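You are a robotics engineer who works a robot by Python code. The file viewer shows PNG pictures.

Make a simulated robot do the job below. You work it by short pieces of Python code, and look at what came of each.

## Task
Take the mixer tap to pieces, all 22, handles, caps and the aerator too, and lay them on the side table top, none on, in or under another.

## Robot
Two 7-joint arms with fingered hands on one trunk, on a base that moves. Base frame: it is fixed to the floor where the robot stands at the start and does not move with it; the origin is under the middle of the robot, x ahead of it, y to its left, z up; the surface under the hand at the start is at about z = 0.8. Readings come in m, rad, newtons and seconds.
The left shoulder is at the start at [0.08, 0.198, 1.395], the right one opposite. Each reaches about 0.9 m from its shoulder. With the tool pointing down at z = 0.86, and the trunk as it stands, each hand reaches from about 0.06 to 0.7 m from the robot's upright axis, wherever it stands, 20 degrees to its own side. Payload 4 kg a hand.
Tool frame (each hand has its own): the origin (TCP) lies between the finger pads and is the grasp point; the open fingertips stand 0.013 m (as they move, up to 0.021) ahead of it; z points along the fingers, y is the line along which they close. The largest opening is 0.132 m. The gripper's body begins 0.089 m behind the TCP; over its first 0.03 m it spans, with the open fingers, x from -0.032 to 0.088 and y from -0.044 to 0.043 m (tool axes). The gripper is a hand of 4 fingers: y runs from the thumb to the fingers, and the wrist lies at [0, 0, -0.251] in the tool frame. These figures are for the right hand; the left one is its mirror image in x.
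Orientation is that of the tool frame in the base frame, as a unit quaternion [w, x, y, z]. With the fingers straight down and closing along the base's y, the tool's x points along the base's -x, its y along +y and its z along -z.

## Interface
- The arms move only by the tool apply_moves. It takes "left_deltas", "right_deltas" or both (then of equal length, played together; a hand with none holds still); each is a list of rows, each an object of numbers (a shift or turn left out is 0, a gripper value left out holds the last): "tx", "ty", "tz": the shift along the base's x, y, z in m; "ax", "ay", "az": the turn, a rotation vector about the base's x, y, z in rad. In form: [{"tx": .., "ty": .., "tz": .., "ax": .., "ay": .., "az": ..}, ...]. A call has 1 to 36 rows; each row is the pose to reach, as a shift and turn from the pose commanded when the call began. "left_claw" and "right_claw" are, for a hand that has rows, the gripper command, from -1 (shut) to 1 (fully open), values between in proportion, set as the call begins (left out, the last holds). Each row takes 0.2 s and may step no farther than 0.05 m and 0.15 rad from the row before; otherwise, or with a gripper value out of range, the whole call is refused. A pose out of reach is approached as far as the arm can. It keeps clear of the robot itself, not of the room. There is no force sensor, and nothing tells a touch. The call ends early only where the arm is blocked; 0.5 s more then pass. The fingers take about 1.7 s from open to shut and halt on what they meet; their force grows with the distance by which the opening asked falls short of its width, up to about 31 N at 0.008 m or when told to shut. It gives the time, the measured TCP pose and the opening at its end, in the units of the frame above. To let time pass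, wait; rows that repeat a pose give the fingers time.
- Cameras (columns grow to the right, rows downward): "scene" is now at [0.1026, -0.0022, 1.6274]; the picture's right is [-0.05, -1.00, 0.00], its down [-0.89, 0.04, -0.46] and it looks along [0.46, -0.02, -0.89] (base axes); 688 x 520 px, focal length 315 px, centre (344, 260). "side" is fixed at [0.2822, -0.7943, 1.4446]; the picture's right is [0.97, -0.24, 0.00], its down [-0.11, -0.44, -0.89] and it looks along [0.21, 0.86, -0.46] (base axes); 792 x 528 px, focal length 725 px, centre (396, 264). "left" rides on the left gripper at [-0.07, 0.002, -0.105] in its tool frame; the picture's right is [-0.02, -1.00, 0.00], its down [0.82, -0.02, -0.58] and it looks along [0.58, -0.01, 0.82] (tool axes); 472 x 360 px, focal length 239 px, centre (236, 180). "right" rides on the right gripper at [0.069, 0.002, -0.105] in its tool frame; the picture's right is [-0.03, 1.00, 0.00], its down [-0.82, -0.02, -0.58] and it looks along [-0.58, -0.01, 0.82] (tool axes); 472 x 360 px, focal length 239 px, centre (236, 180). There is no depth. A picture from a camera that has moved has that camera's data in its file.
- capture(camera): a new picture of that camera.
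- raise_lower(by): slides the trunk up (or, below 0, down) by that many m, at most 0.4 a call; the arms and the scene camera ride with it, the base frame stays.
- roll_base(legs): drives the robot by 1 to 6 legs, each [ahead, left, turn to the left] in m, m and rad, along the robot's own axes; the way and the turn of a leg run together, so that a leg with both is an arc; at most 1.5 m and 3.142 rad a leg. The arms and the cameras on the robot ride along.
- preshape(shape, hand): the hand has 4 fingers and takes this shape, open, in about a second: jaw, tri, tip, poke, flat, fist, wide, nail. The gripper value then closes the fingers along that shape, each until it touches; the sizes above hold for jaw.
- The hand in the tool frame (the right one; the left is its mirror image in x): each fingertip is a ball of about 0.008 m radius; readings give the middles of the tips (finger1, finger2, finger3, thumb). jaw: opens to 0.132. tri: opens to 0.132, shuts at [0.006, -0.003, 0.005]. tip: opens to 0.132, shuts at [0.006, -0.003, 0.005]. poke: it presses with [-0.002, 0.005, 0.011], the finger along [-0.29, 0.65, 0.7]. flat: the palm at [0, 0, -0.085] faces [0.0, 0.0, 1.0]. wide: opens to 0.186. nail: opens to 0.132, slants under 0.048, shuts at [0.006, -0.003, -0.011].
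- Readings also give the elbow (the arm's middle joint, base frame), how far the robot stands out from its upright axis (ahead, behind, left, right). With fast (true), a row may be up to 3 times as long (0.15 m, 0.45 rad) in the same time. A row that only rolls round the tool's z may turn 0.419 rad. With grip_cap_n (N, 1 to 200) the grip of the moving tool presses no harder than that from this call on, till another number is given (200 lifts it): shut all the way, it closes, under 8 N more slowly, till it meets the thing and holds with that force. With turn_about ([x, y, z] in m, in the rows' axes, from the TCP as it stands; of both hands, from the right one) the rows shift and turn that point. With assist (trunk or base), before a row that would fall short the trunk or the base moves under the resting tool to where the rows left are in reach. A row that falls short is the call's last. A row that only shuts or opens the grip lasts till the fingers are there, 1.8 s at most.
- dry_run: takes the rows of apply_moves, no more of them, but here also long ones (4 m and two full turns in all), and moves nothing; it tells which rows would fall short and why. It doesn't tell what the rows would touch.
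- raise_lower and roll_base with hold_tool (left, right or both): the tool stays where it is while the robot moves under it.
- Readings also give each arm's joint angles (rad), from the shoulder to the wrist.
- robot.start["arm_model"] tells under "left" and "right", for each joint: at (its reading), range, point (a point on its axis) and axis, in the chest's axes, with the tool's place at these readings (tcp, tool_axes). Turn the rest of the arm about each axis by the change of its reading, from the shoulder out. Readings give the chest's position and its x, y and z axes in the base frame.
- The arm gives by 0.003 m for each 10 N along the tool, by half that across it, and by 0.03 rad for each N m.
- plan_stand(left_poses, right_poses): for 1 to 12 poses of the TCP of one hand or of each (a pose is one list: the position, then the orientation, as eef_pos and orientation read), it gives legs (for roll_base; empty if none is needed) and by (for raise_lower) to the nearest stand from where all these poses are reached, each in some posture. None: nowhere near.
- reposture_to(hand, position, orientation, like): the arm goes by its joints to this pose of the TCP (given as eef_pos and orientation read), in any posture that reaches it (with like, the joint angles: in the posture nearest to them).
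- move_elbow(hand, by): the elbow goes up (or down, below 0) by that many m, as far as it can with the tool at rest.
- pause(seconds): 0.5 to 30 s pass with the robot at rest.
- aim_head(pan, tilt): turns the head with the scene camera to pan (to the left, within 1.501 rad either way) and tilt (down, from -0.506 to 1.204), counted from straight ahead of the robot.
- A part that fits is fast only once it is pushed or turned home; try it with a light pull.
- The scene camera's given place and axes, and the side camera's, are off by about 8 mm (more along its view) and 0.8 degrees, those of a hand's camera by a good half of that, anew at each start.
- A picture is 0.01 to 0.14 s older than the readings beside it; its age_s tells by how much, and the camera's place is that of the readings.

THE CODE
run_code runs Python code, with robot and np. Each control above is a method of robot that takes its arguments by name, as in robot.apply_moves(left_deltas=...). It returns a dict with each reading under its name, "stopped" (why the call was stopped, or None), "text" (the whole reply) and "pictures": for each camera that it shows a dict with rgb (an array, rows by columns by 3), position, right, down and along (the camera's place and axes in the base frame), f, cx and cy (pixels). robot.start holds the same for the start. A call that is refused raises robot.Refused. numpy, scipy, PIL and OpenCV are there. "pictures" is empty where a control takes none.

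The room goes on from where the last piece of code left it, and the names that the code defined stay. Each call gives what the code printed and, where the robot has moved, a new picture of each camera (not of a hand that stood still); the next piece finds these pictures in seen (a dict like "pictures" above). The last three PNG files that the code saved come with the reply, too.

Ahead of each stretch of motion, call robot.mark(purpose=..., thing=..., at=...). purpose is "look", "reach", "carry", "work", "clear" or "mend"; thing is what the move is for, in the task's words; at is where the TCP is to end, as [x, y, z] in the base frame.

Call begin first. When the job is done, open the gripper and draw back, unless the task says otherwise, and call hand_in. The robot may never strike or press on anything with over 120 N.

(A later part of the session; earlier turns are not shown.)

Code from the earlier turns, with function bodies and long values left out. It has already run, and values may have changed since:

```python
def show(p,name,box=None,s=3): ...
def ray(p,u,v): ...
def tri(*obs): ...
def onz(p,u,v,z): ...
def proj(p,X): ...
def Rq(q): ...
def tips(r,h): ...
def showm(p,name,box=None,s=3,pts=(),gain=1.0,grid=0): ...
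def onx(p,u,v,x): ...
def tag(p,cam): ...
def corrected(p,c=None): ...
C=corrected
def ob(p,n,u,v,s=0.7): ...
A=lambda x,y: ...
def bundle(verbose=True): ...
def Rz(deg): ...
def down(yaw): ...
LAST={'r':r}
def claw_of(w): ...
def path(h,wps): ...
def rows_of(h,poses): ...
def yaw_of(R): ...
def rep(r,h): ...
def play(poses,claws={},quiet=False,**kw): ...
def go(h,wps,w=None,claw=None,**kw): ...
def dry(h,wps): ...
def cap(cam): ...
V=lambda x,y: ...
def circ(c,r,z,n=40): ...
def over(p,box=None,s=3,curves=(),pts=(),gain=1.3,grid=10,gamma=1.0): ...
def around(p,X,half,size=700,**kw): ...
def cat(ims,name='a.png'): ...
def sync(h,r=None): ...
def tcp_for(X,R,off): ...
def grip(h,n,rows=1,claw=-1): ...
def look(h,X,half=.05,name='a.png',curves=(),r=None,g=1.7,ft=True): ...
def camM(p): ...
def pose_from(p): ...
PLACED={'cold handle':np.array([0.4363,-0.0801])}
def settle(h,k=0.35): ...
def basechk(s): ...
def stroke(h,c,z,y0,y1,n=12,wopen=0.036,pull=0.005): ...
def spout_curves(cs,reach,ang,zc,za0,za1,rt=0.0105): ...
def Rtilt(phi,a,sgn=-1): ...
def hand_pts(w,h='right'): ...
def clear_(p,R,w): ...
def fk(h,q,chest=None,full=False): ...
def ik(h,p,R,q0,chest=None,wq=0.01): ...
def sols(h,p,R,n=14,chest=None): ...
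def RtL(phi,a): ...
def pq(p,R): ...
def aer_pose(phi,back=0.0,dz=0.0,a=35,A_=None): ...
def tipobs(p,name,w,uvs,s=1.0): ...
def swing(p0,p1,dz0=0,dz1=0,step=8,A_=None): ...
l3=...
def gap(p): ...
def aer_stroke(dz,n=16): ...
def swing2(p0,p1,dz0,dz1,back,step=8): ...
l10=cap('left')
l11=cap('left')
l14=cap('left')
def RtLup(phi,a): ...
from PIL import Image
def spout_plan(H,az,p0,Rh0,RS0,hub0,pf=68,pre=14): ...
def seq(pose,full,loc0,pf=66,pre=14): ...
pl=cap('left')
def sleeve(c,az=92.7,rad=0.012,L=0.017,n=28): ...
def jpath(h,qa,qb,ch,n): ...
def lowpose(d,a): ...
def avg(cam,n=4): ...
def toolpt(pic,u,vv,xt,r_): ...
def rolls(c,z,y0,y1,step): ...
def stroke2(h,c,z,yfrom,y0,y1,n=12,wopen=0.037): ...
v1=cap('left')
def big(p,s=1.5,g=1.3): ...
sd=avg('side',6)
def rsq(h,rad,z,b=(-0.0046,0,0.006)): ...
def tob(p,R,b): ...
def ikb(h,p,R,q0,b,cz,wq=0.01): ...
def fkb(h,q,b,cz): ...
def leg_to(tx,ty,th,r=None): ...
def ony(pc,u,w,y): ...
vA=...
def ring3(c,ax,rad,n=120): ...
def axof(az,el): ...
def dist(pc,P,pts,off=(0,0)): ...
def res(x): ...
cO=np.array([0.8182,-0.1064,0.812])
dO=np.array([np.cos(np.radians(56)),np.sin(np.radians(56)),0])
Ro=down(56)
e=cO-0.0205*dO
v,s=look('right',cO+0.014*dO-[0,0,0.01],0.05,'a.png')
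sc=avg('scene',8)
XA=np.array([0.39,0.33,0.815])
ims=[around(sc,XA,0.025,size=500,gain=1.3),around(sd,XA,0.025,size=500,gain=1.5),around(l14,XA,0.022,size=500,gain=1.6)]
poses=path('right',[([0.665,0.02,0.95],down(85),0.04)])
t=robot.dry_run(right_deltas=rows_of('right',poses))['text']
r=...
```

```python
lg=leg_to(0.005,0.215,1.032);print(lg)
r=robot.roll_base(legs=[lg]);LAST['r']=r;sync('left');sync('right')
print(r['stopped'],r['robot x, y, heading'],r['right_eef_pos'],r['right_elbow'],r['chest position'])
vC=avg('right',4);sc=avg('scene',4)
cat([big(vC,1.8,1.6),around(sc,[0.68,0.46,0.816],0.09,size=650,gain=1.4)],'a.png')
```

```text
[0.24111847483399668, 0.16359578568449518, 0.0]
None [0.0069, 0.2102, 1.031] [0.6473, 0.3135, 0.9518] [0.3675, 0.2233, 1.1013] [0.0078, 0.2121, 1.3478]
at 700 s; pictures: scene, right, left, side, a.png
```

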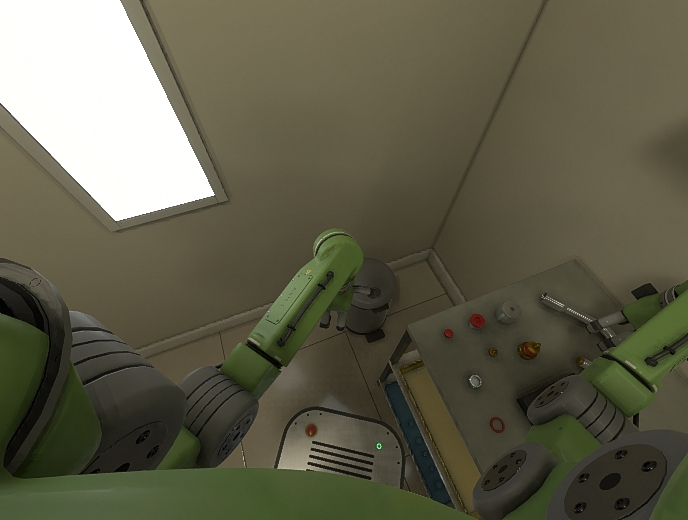

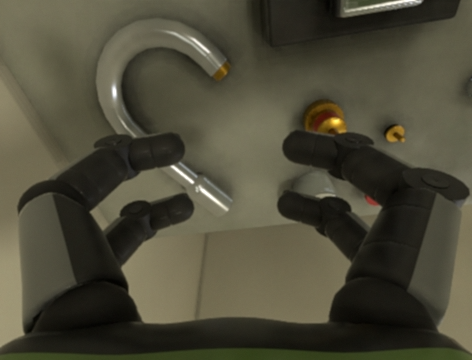

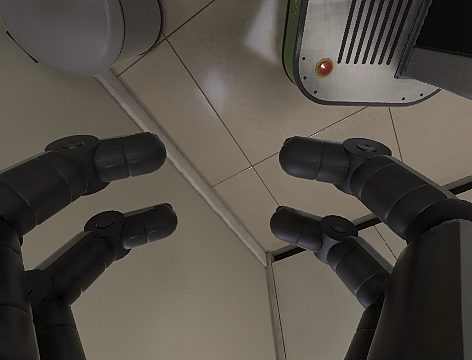

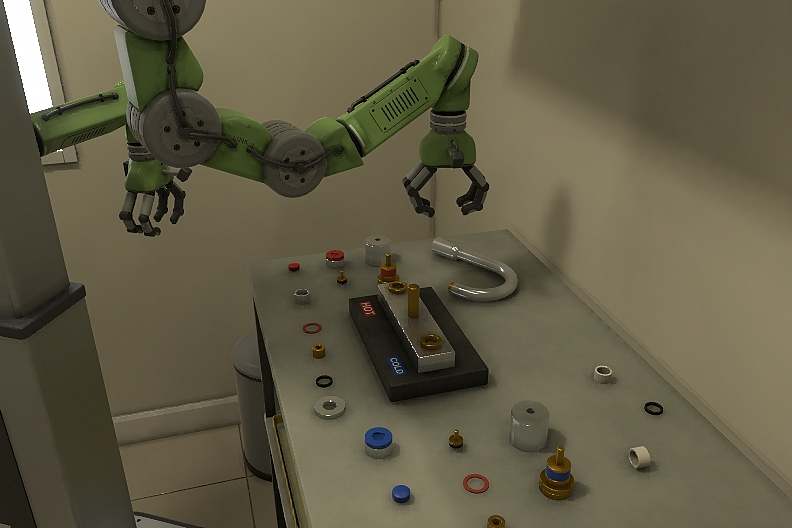

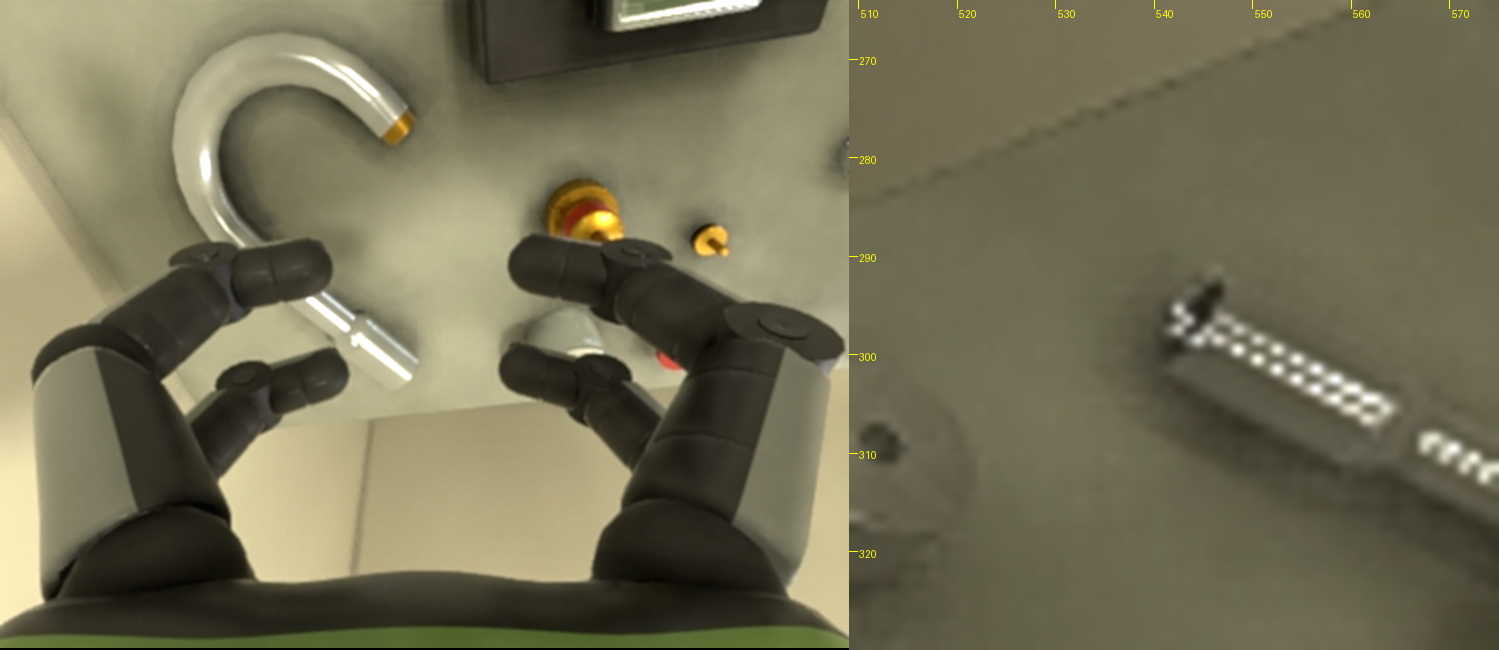

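```python
Mo=onz(C(vC),224,208.5,0.817);Hb=onz(C(vC),199,186,0.816);Tb=onz(C(vC),125,128,0.812)
print(Mo.round(4),Hb.round(4),Tb.round(4),np.degrees(np.arctan2(*(Mo-Tb)[[1,0]])))
print('edge',onz(C(vC),160,237,0.8).round(3),onz(C(vC),280,227,0.8).round(3),'shroud',onz(C(vC),313,195,0.845).round(3))
azh=np.radians(127);hv=np.array([np.cos(azh),np.sin(azh),0]);Z=np.array([0,0,1.])
tl=25;RL=Rtilt(127,90-tl,-1)
camp=Mo+0.225*(np.cos(np.radians(17))*hv+np.sin(np.radians(17))*Z)
TL=camp-RL.apply([0.069,0.002,-0.105]);print(camp.round(3),TL.round(3),(TL-RL.apply([0,0,0.251])).round(3))
poses=path('right',[([0.62,0.50,0.93],down(0),0.04),([0.60,0.57,0.88],Rtilt(127,75,-1),0.03),(TL,RL,0.02)])
print(len(poses),robot.dry_run(right_deltas=rows_of('right',poses))['text'])
```

```text
[0.6788 0.4631 0.817 ] [0.7057 0.4219 0.816 ] [0.7728 0.3363 0.812 ] 126.55046173880703
edge [0.794 0.529 0.8  ] [0.599 0.527 0.8  ] shroud [0.568 0.428 0.845]
[0.549 0.635 0.883] [0.612 0.548 0.817] [0.548 0.633 1.044]
22 every row is in reach
right fingertips at the last pose, as now bent (base frame): [[0.624, 0.582, 0.817], [0.643, 0.556, 0.833], [0.594, 0.519, 0.834], [0.574, 0.546, 0.817]]
at 700 s; pictures: scene, side
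```

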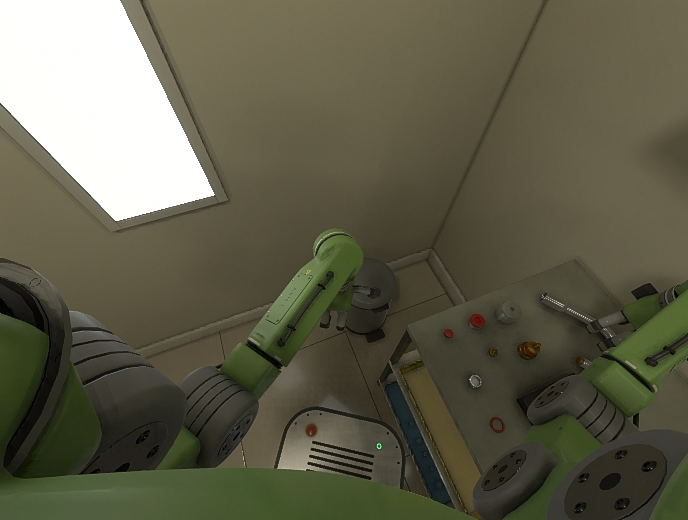

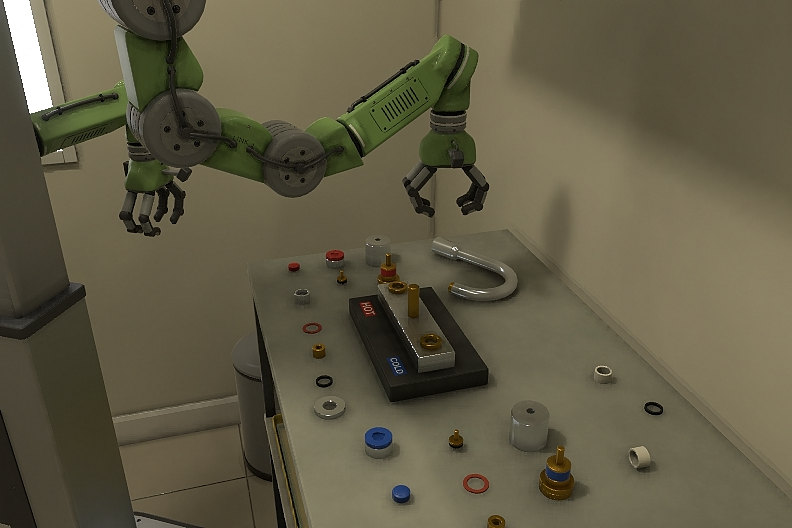

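```python
TL2=TL+0.012*hv+[0,0,0.004]
poses=path('right',[([0.625,0.49,0.93],down(5),0.04),([0.605,0.565,0.88],Rtilt(127,75,-1),0.03),(TL2,RL,0.02)])
r=play({'right':poses})
vD=avg('right',10)
cat([big(vD,1.6,1.6),around(vD,Mo,0.035,size=700,gain=2.0)],'a.png')
```

```text
t705.3 right pos [0.6029 0.5575 0.8197] err(mm) [-1.9 -0.4 -1.1] rot err(deg) [-0.1  0.4 -0. ] yaw -52.8 w 0.0476 j7 0.934 stop None
at 705 s; pictures: scene, right, side, a.png
```

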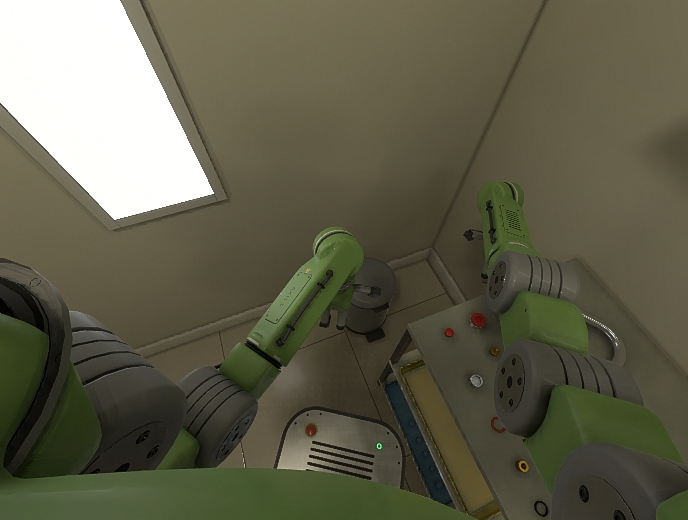

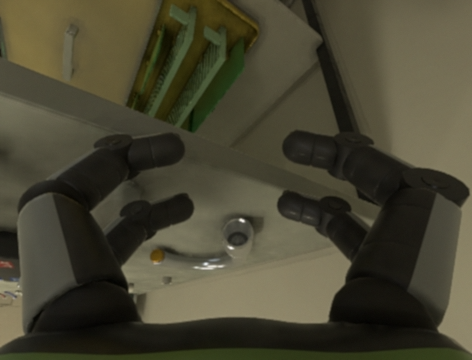

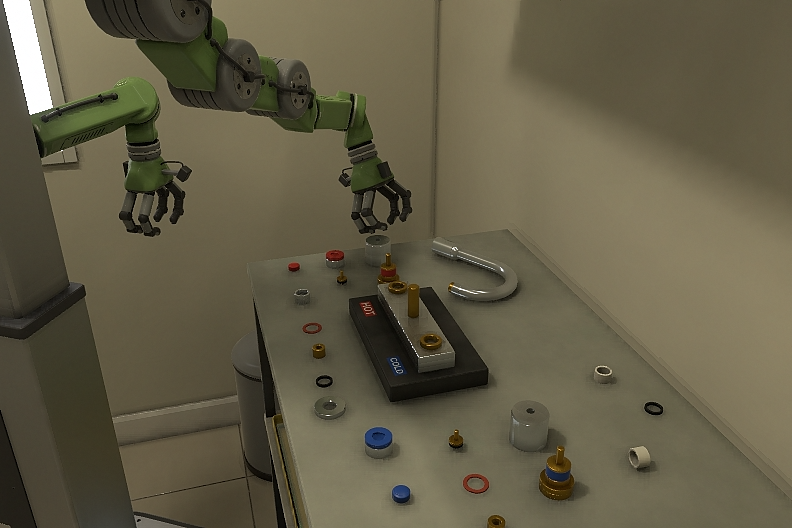

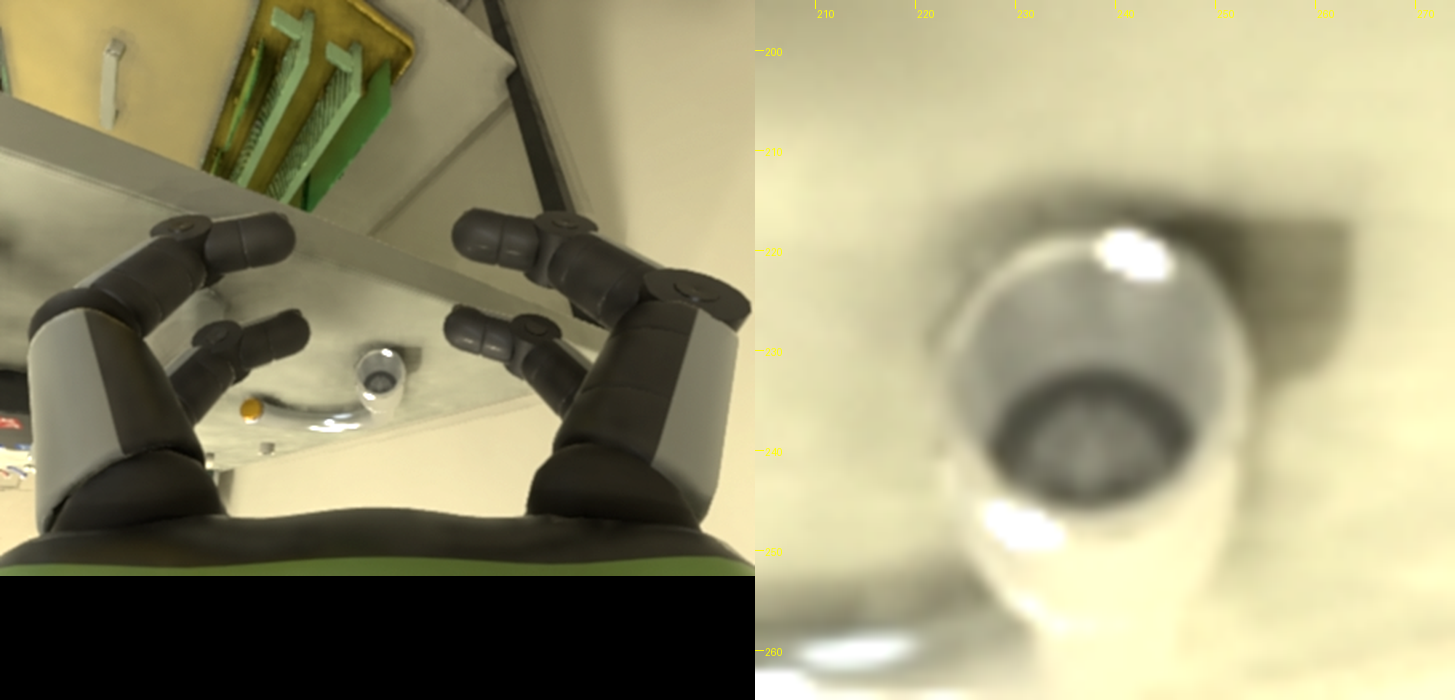

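```python
print(vD['rgb'][228:248,237].tolist())
print(LAST['r']['right_joint angles'],LAST['r']['chest position'])
for tl,d,zc in ((40,0.16,0.862),(45,0.15,0.852),(50,0.145,0.846)):
    RL3=Rtilt(127,90-tl,-1);camp=np.r_[(Mo+d*hv)[:2],zc];TL3=camp-RL3.apply([0.069,0.002,-0.105])
    poses=path('right',[((TL2+TL3)/2+[0,0,0.008],Rtilt(127,90-(25+tl)/2,-1),0.02),(TL3,RL3,0.02)])
    print(tl,TL3.round(3),len(poses),robot.dry_run(right_deltas=rows_of('right',poses))['text'])
```

```text
[[78, 77, 67], [80, 79, 69], [77, 76, 66], [64, 63, 54], [47, 46, 39], [39, 38, 32], [41, 41, 34], [49, 48, 41], [57, 56, 48], [61, 61, 52], [66, 65, 56], [70, 69, 60], [71, 70, 61], [72, 71, 61], [68, 67, 58], [61, 60, 51], [55, 54, 45], [64, 62, 51], [93, 90, 76], [113, 110, 91]]
[0.073, 0.761, 0.267, 0.281, 0.131, -1.763, 0.934] [0.0083, 0.2131, 1.3409]
40 [0.653 0.494 0.826] 6 every row is in reach
right fingertips at the last pose, as now bent (base frame): [[0.665, 0.527, 0.821], [0.682, 0.505, 0.844], [0.632, 0.469, 0.845], [0.615, 0.491, 0.821]]
45 [0.661 0.483 0.827] 6 right hand would fall short: row 6 (row 6: the arm is stretched; short by 0.008 m and 0.035 rad; the last pose is in reach with the trunk moved by -0.15 m; with assist the robot looks for a place from which the rows are in reach)
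right fingertips at the last pose, as now bent (base frame): [[0.673, 0.517, 0.82], [0.688, 0.497, 0.846], [0.638, 0.46, 0.846], [0.623, 0.48, 0.819]]
50 [0.665 0.478 0.831] 6 right hand would fall short: row 5, 6 (row 5: the arm is stretched; short by 0.014 m and 0.052 rad; the last pose is in reach with the trunk moved by -0.15 m; with assist the robot looks for a place from which the rows are in reach)
right fingertips at the last pose, as now bent (base frame): [[0.677, 0.511, 0.823], [0.691, 0.493, 0.851], [0.641, 0.456, 0.851], [0.627, 0.474, 0.822]]
at 705 s; pictures: scene, side
```

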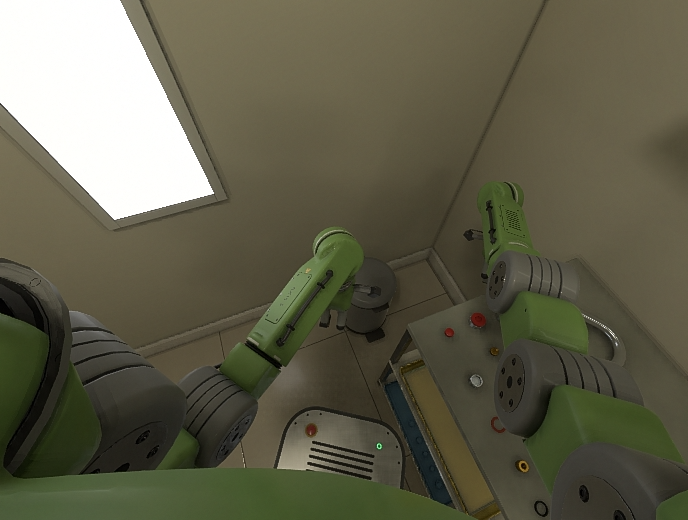

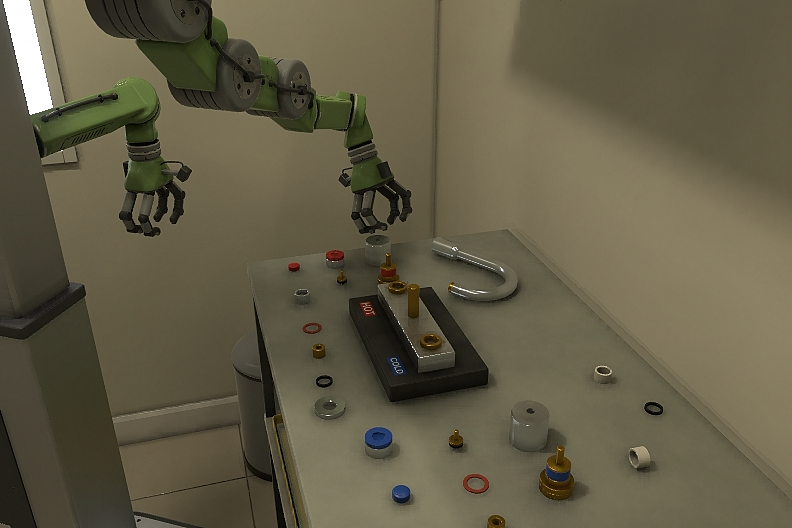

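```python
tl=41;RL3=Rtilt(127,90-tl,-1);camp=np.r_[(Mo+0.158*hv)[:2],0.858]+0.003*np.array([0.8,0.6,0]);TL3=camp-RL3.apply([0.069,0.002,-0.105])
poses=path('right',[((TL2+TL3)/2+[0.003,0.002,0.010],Rtilt(127,57,-1),0.02),(TL3,RL3,0.02)])
t=robot.dry_run(right_deltas=rows_of('right',poses))['text'];print(t)
if 'every row' in t:
    r=play({'right':poses},{'right':claw_of(0.038)})
    vE=avg('right',12)
    cat([big(vE,1.6,1.6),around(vE,Mo,0.028,size=800,gain=2.0)],'a.png')
```

```text
every row is in reach
right fingertips at the last pose, as now bent (base frame): [[0.669, 0.527, 0.819], [0.686, 0.505, 0.842], [0.636, 0.468, 0.843], [0.619, 0.49, 0.818]]
t707.0 right pos [0.6531 0.4978 0.8229] err(mm) [-4.2  4.5 -1.1] rot err(deg) [ 1.1  0.9 -0.1] yaw -53.1 w 0.0374 j7 0.979 stop None
at 707 s; pictures: scene, right, side, a.png
```

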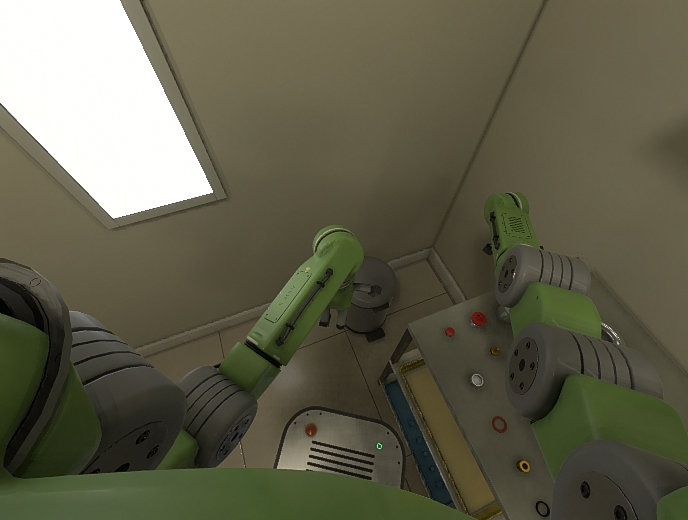

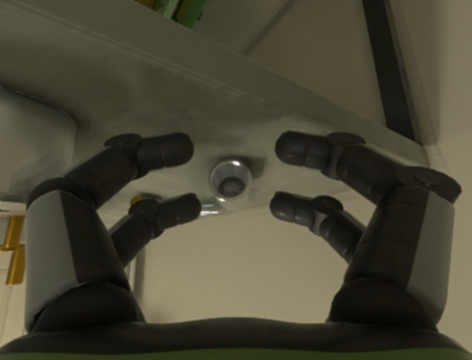

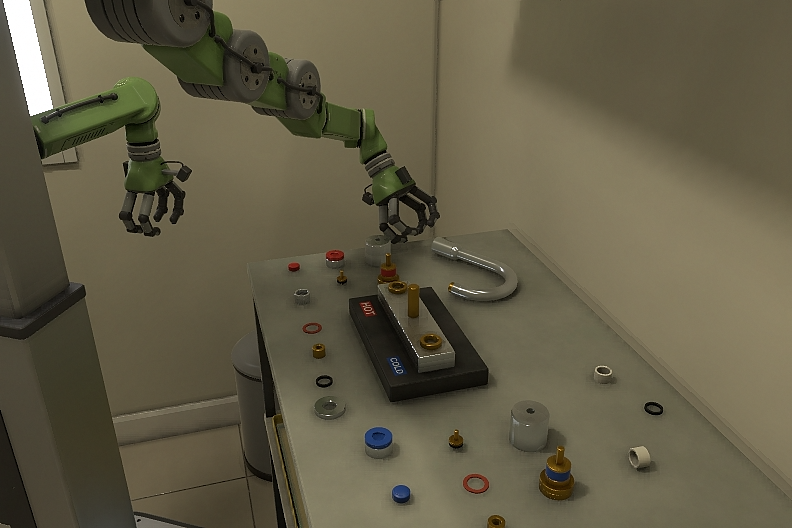

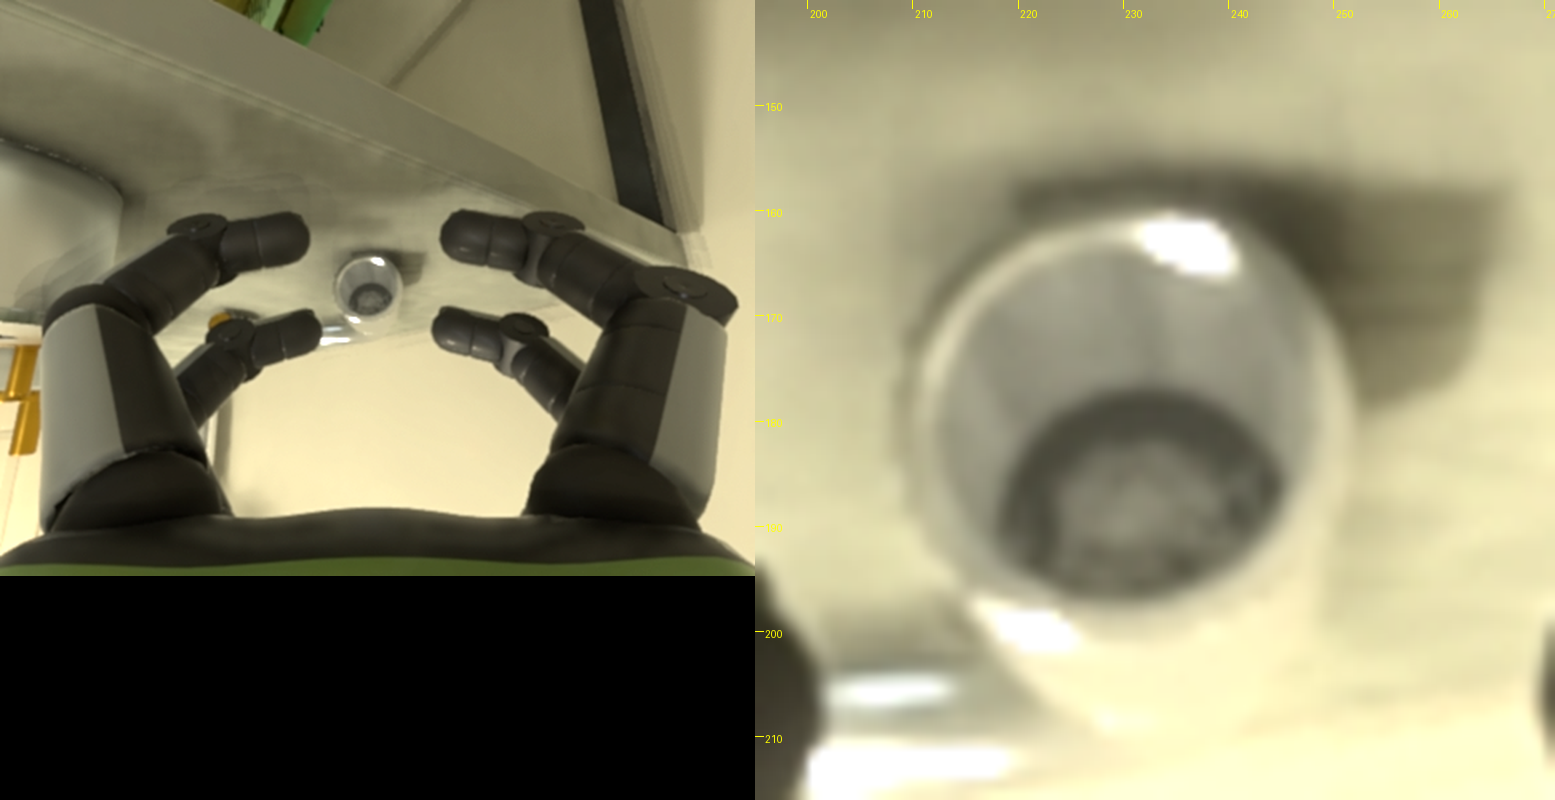

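```python
def stretch(p,box,lo,hi,s):
    a=p['rgb'][box[1]:box[3],box[0]:box[2]].astype(float)
    a=np.clip((a-lo)/(hi-lo),0,1)*255
    return Image.fromarray(a.astype(np.uint8)).resize((a.shape[1]*s,a.shape[0]*s),Image.BICUBIC)
cat([stretch(vE,(208,158,256,206),15,85,15),stretch(vA,(64,72,112,120),15,85,15)],'a.png')
print(vE['rgb'][172:200,231,0].tolist());print(vE['rgb'][188,214:250,0].tolist());print(vA['rgb'][96,74:104,0].tolist())
print('fingers',vE['rgb'][150,175].tolist(),vA['rgb'][150,175].tolist(),'wall',vE['rgb'][280,240].tolist(),vA['rgb'][280,240].tolist())
```

```text
[72, 72, 72, 69, 59, 44, 38, 38, 39, 43, 52, 57, 59, 64, 68, 71, 71, 71, 69, 64, 58, 57, 57, 52, 61, 84, 103, 111]
[85, 76, 73, 68, 53, 43, 43, 40, 40, 47, 58, 64, 65, 65, 67, 69, 71, 71, 71, 70, 66, 63, 62, 63, 61, 53, 43, 45, 49, 52, 67, 90, 106, 113, 114, 112]
[106, 105, 106, 99, 74, 44, 33, 33, 34, 33, 33, 33, 32, 30, 24, 24, 27, 29, 29, 28, 29, 25, 15, 18, 31, 38, 44, 47, 49, 53]
fingers [34, 32, 26] [41, 39, 32] wall [157, 147, 116] [95, 89, 67]
at 707 s; pictures: a.png
```

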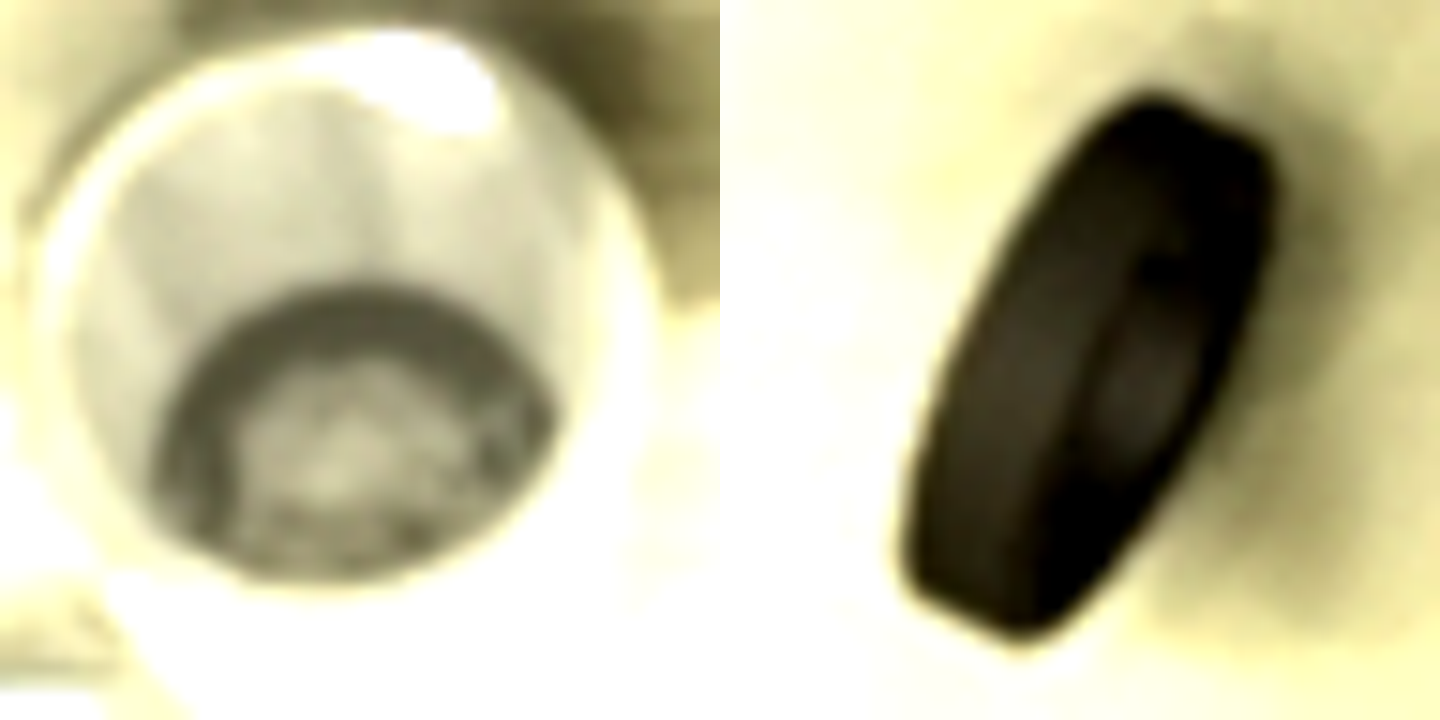

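```python
sc=avg('scene',8);lf=avg('left',8)
over(sc,(120,230,520,490),4,gain=2.2).save('a.png')
big(lf,3,2.4).save('b.png')
over(vD,(0,0,400,210),4,gain=2.2).save('c.png')
print('upper shelf corner',ony(C(sd),265,417,0.47).round(3))
```

```text
upper shelf corner [0.306 0.47  0.442]
at 707 s; pictures: a.png, b.png, c.png
```

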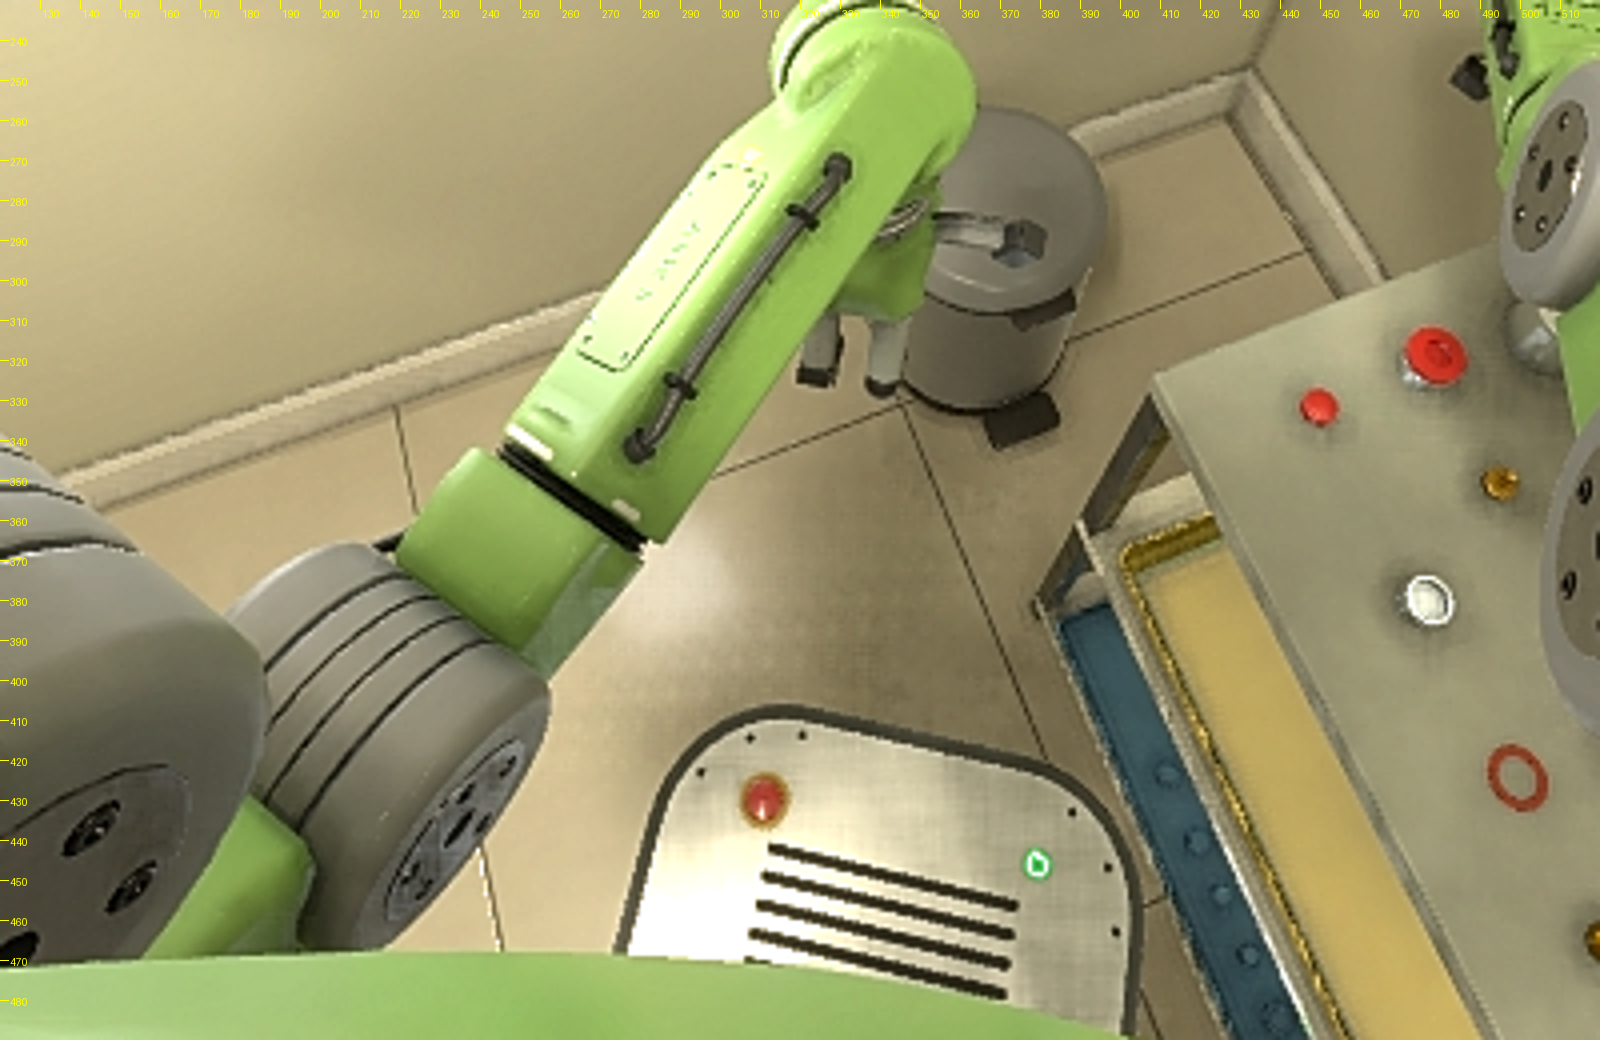

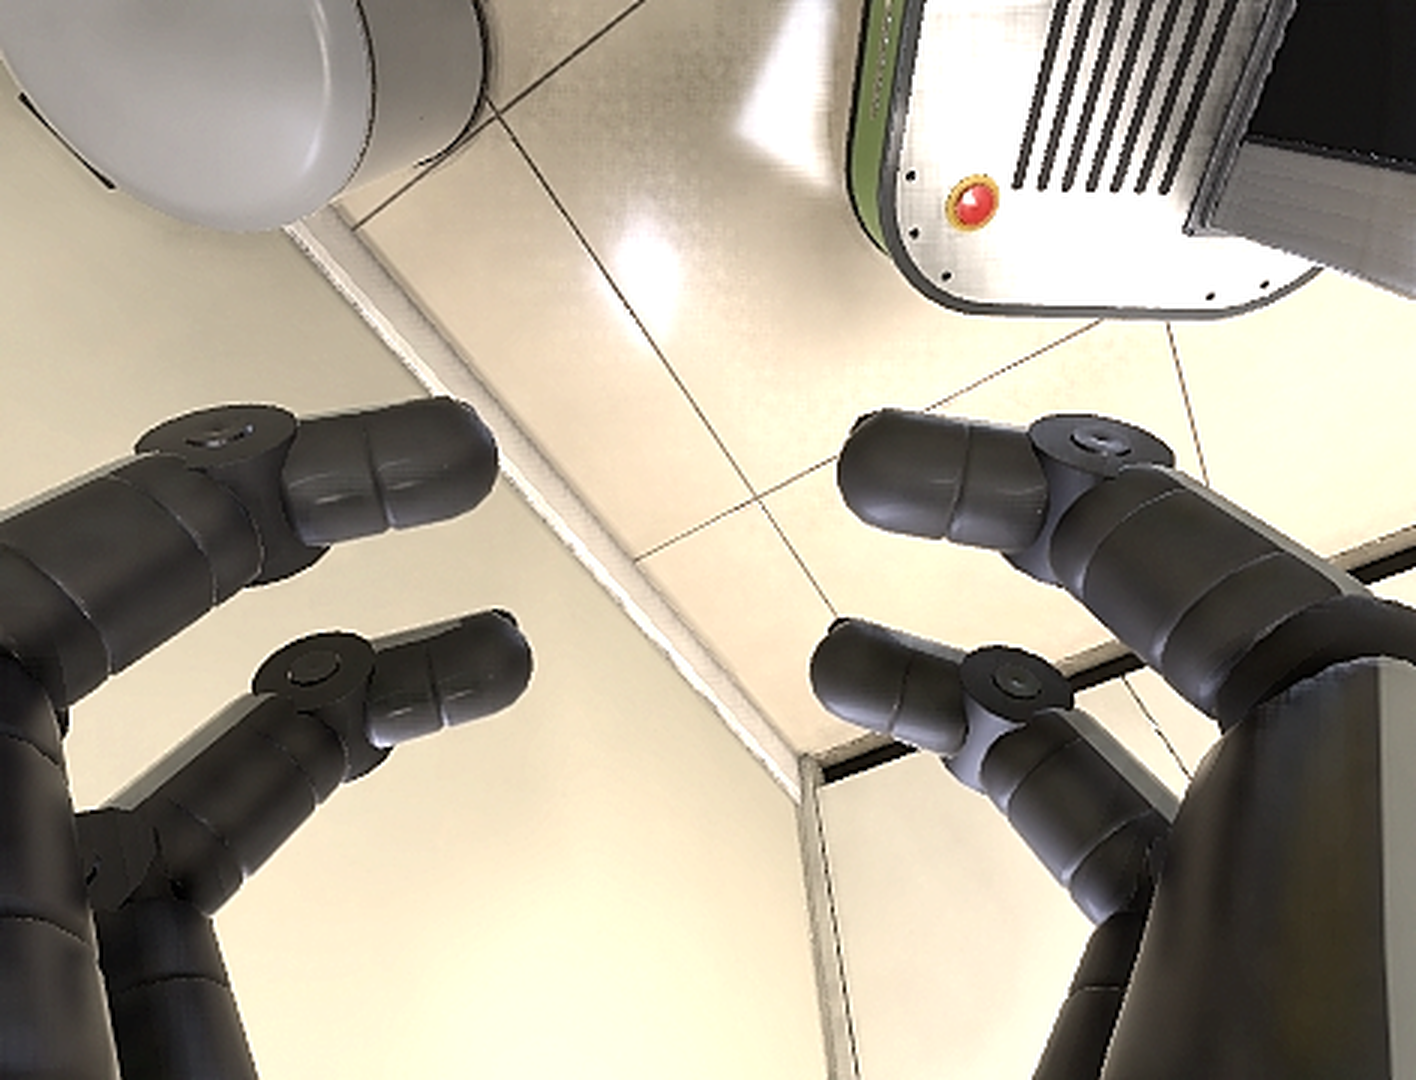

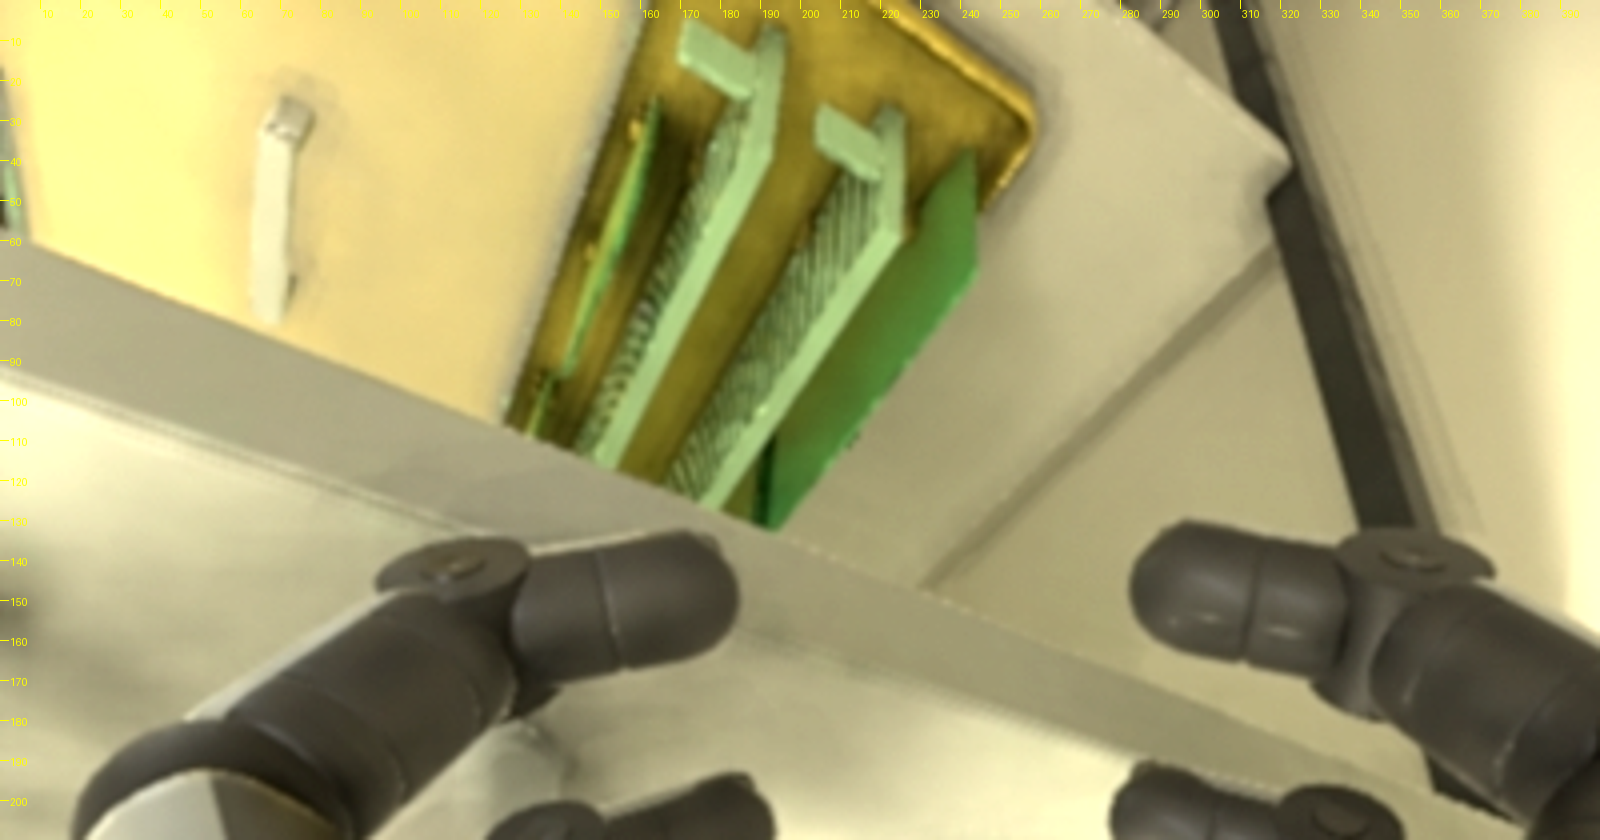

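```python
print('shelf',[onz(C(vD),u,w,0.442).round(3).tolist() for u,w in [(322,40),(318,63),(230,148),(258,30)]])
print('pedal',onz(C(sc),376,337,0.02).round(3),'bin',onz(C(sc),365,282,0.42).round(3))
robot.mark(purpose='look',thing='22nd piece: shelf under the wall gap',at=[0.61,0.62,0.68])
RS=Rtilt(112,64,-1)
r=go('right',[([0.635,0.52,0.835],Rtilt(122,57,-1),0.02),([0.615,0.545,0.83],RS,0.02)])
r=robot.roll_base(legs=[leg_to(0.003,0.29,1.031)]);LAST['r']=r;sync('left');sync('right')
print(r['stopped'],r['robot x, y, heading'],r['right_eef_pos'],r['right_elbow'],r['chest position'],r['left_eef_pos'])
```

```text
shelf [[0.826, 0.532, 0.442], [0.859, 0.497, 0.442], [0.875, 0.156, 0.442], [0.717, 0.475, 0.442]]
pedal [0.378 0.702 0.02 ] bin [0.338 0.829 0.42 ]
t708.4 right pos [0.6104 0.5482 0.8307] err(mm) [-4.6  3.2  0.7] rot err(deg) [ 1.2  0.3 -0.1] yaw -68.2 w 0.0377 j7 1.18 stop None
None [-0.0007, 0.2911, 1.028] [0.6069, 0.6307, 0.8297] [0.3974, 0.5011, 1.1896] [0.0037, 0.2956, 1.3356] [0.1374, 0.6686, 0.8556]
at 710 s; pictures: scene, right, left, side
```

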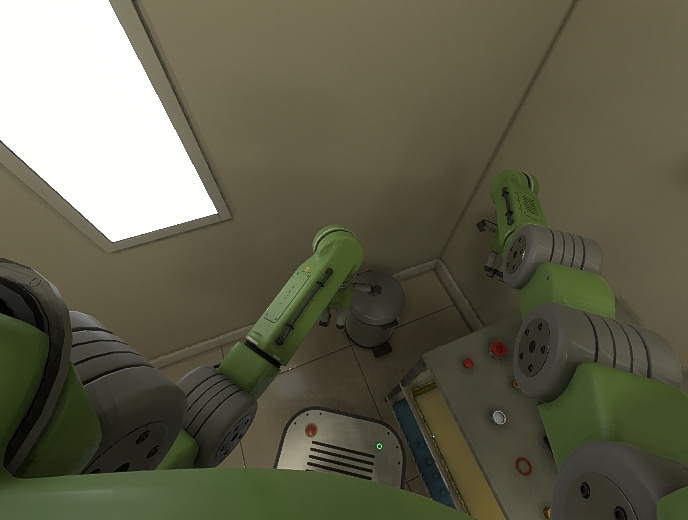

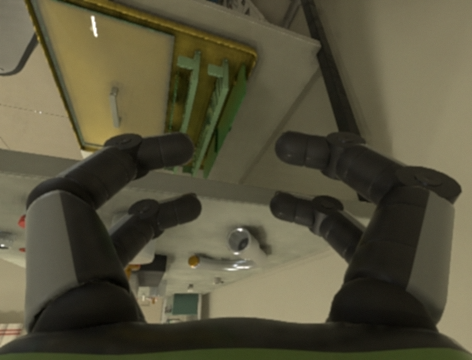

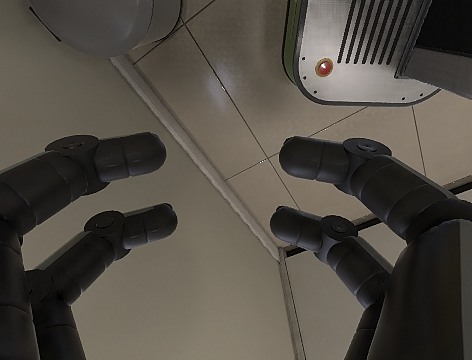

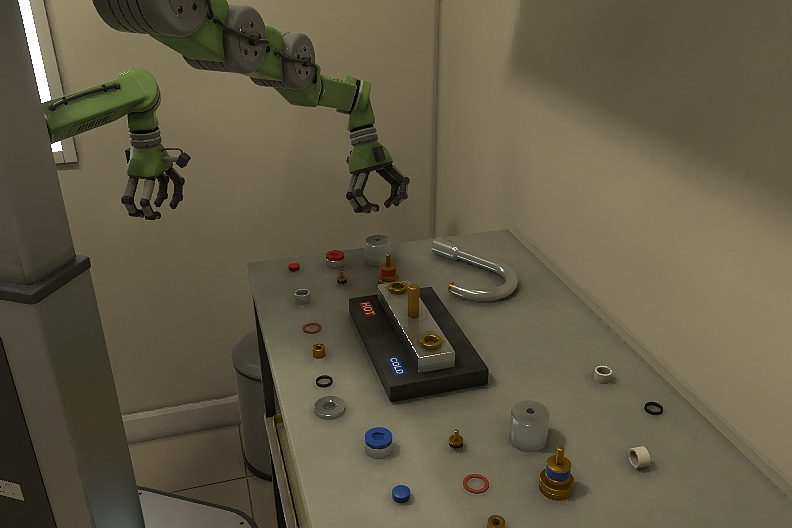

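```python
r=go('right',[([0.61,0.615,0.825],RS,0.01)],w=0.115)
r=robot.raise_lower(by=-0.17);LAST['r']=r;sync('left');sync('right')
print(r['stopped'],r['right_eef_pos'],r['right_elbow'],r['chest position'],r['left_eef_pos'])
vF=avg('right',10)
big(vF,3,1.8).save('a.png')
over(vF,(150,130,350,290),7,gain=2.2).save('b.png')
```

```text
t711.1 right pos [0.6099 0.6114 0.8254] err(mm) [-0.1 -3.6  0.4] rot err(deg) [ 0.4  0.1 -0.2] yaw -68.3 w 0.1009 j7 1.185 stop None
None [0.6096, 0.6114, 0.658] [0.392, 0.4839, 0.9944] [0.0035, 0.2923, 1.1683] [0.1368, 0.6671, 0.6872]
at 714 s; pictures: scene, right, left, side, a.png, b.png
```

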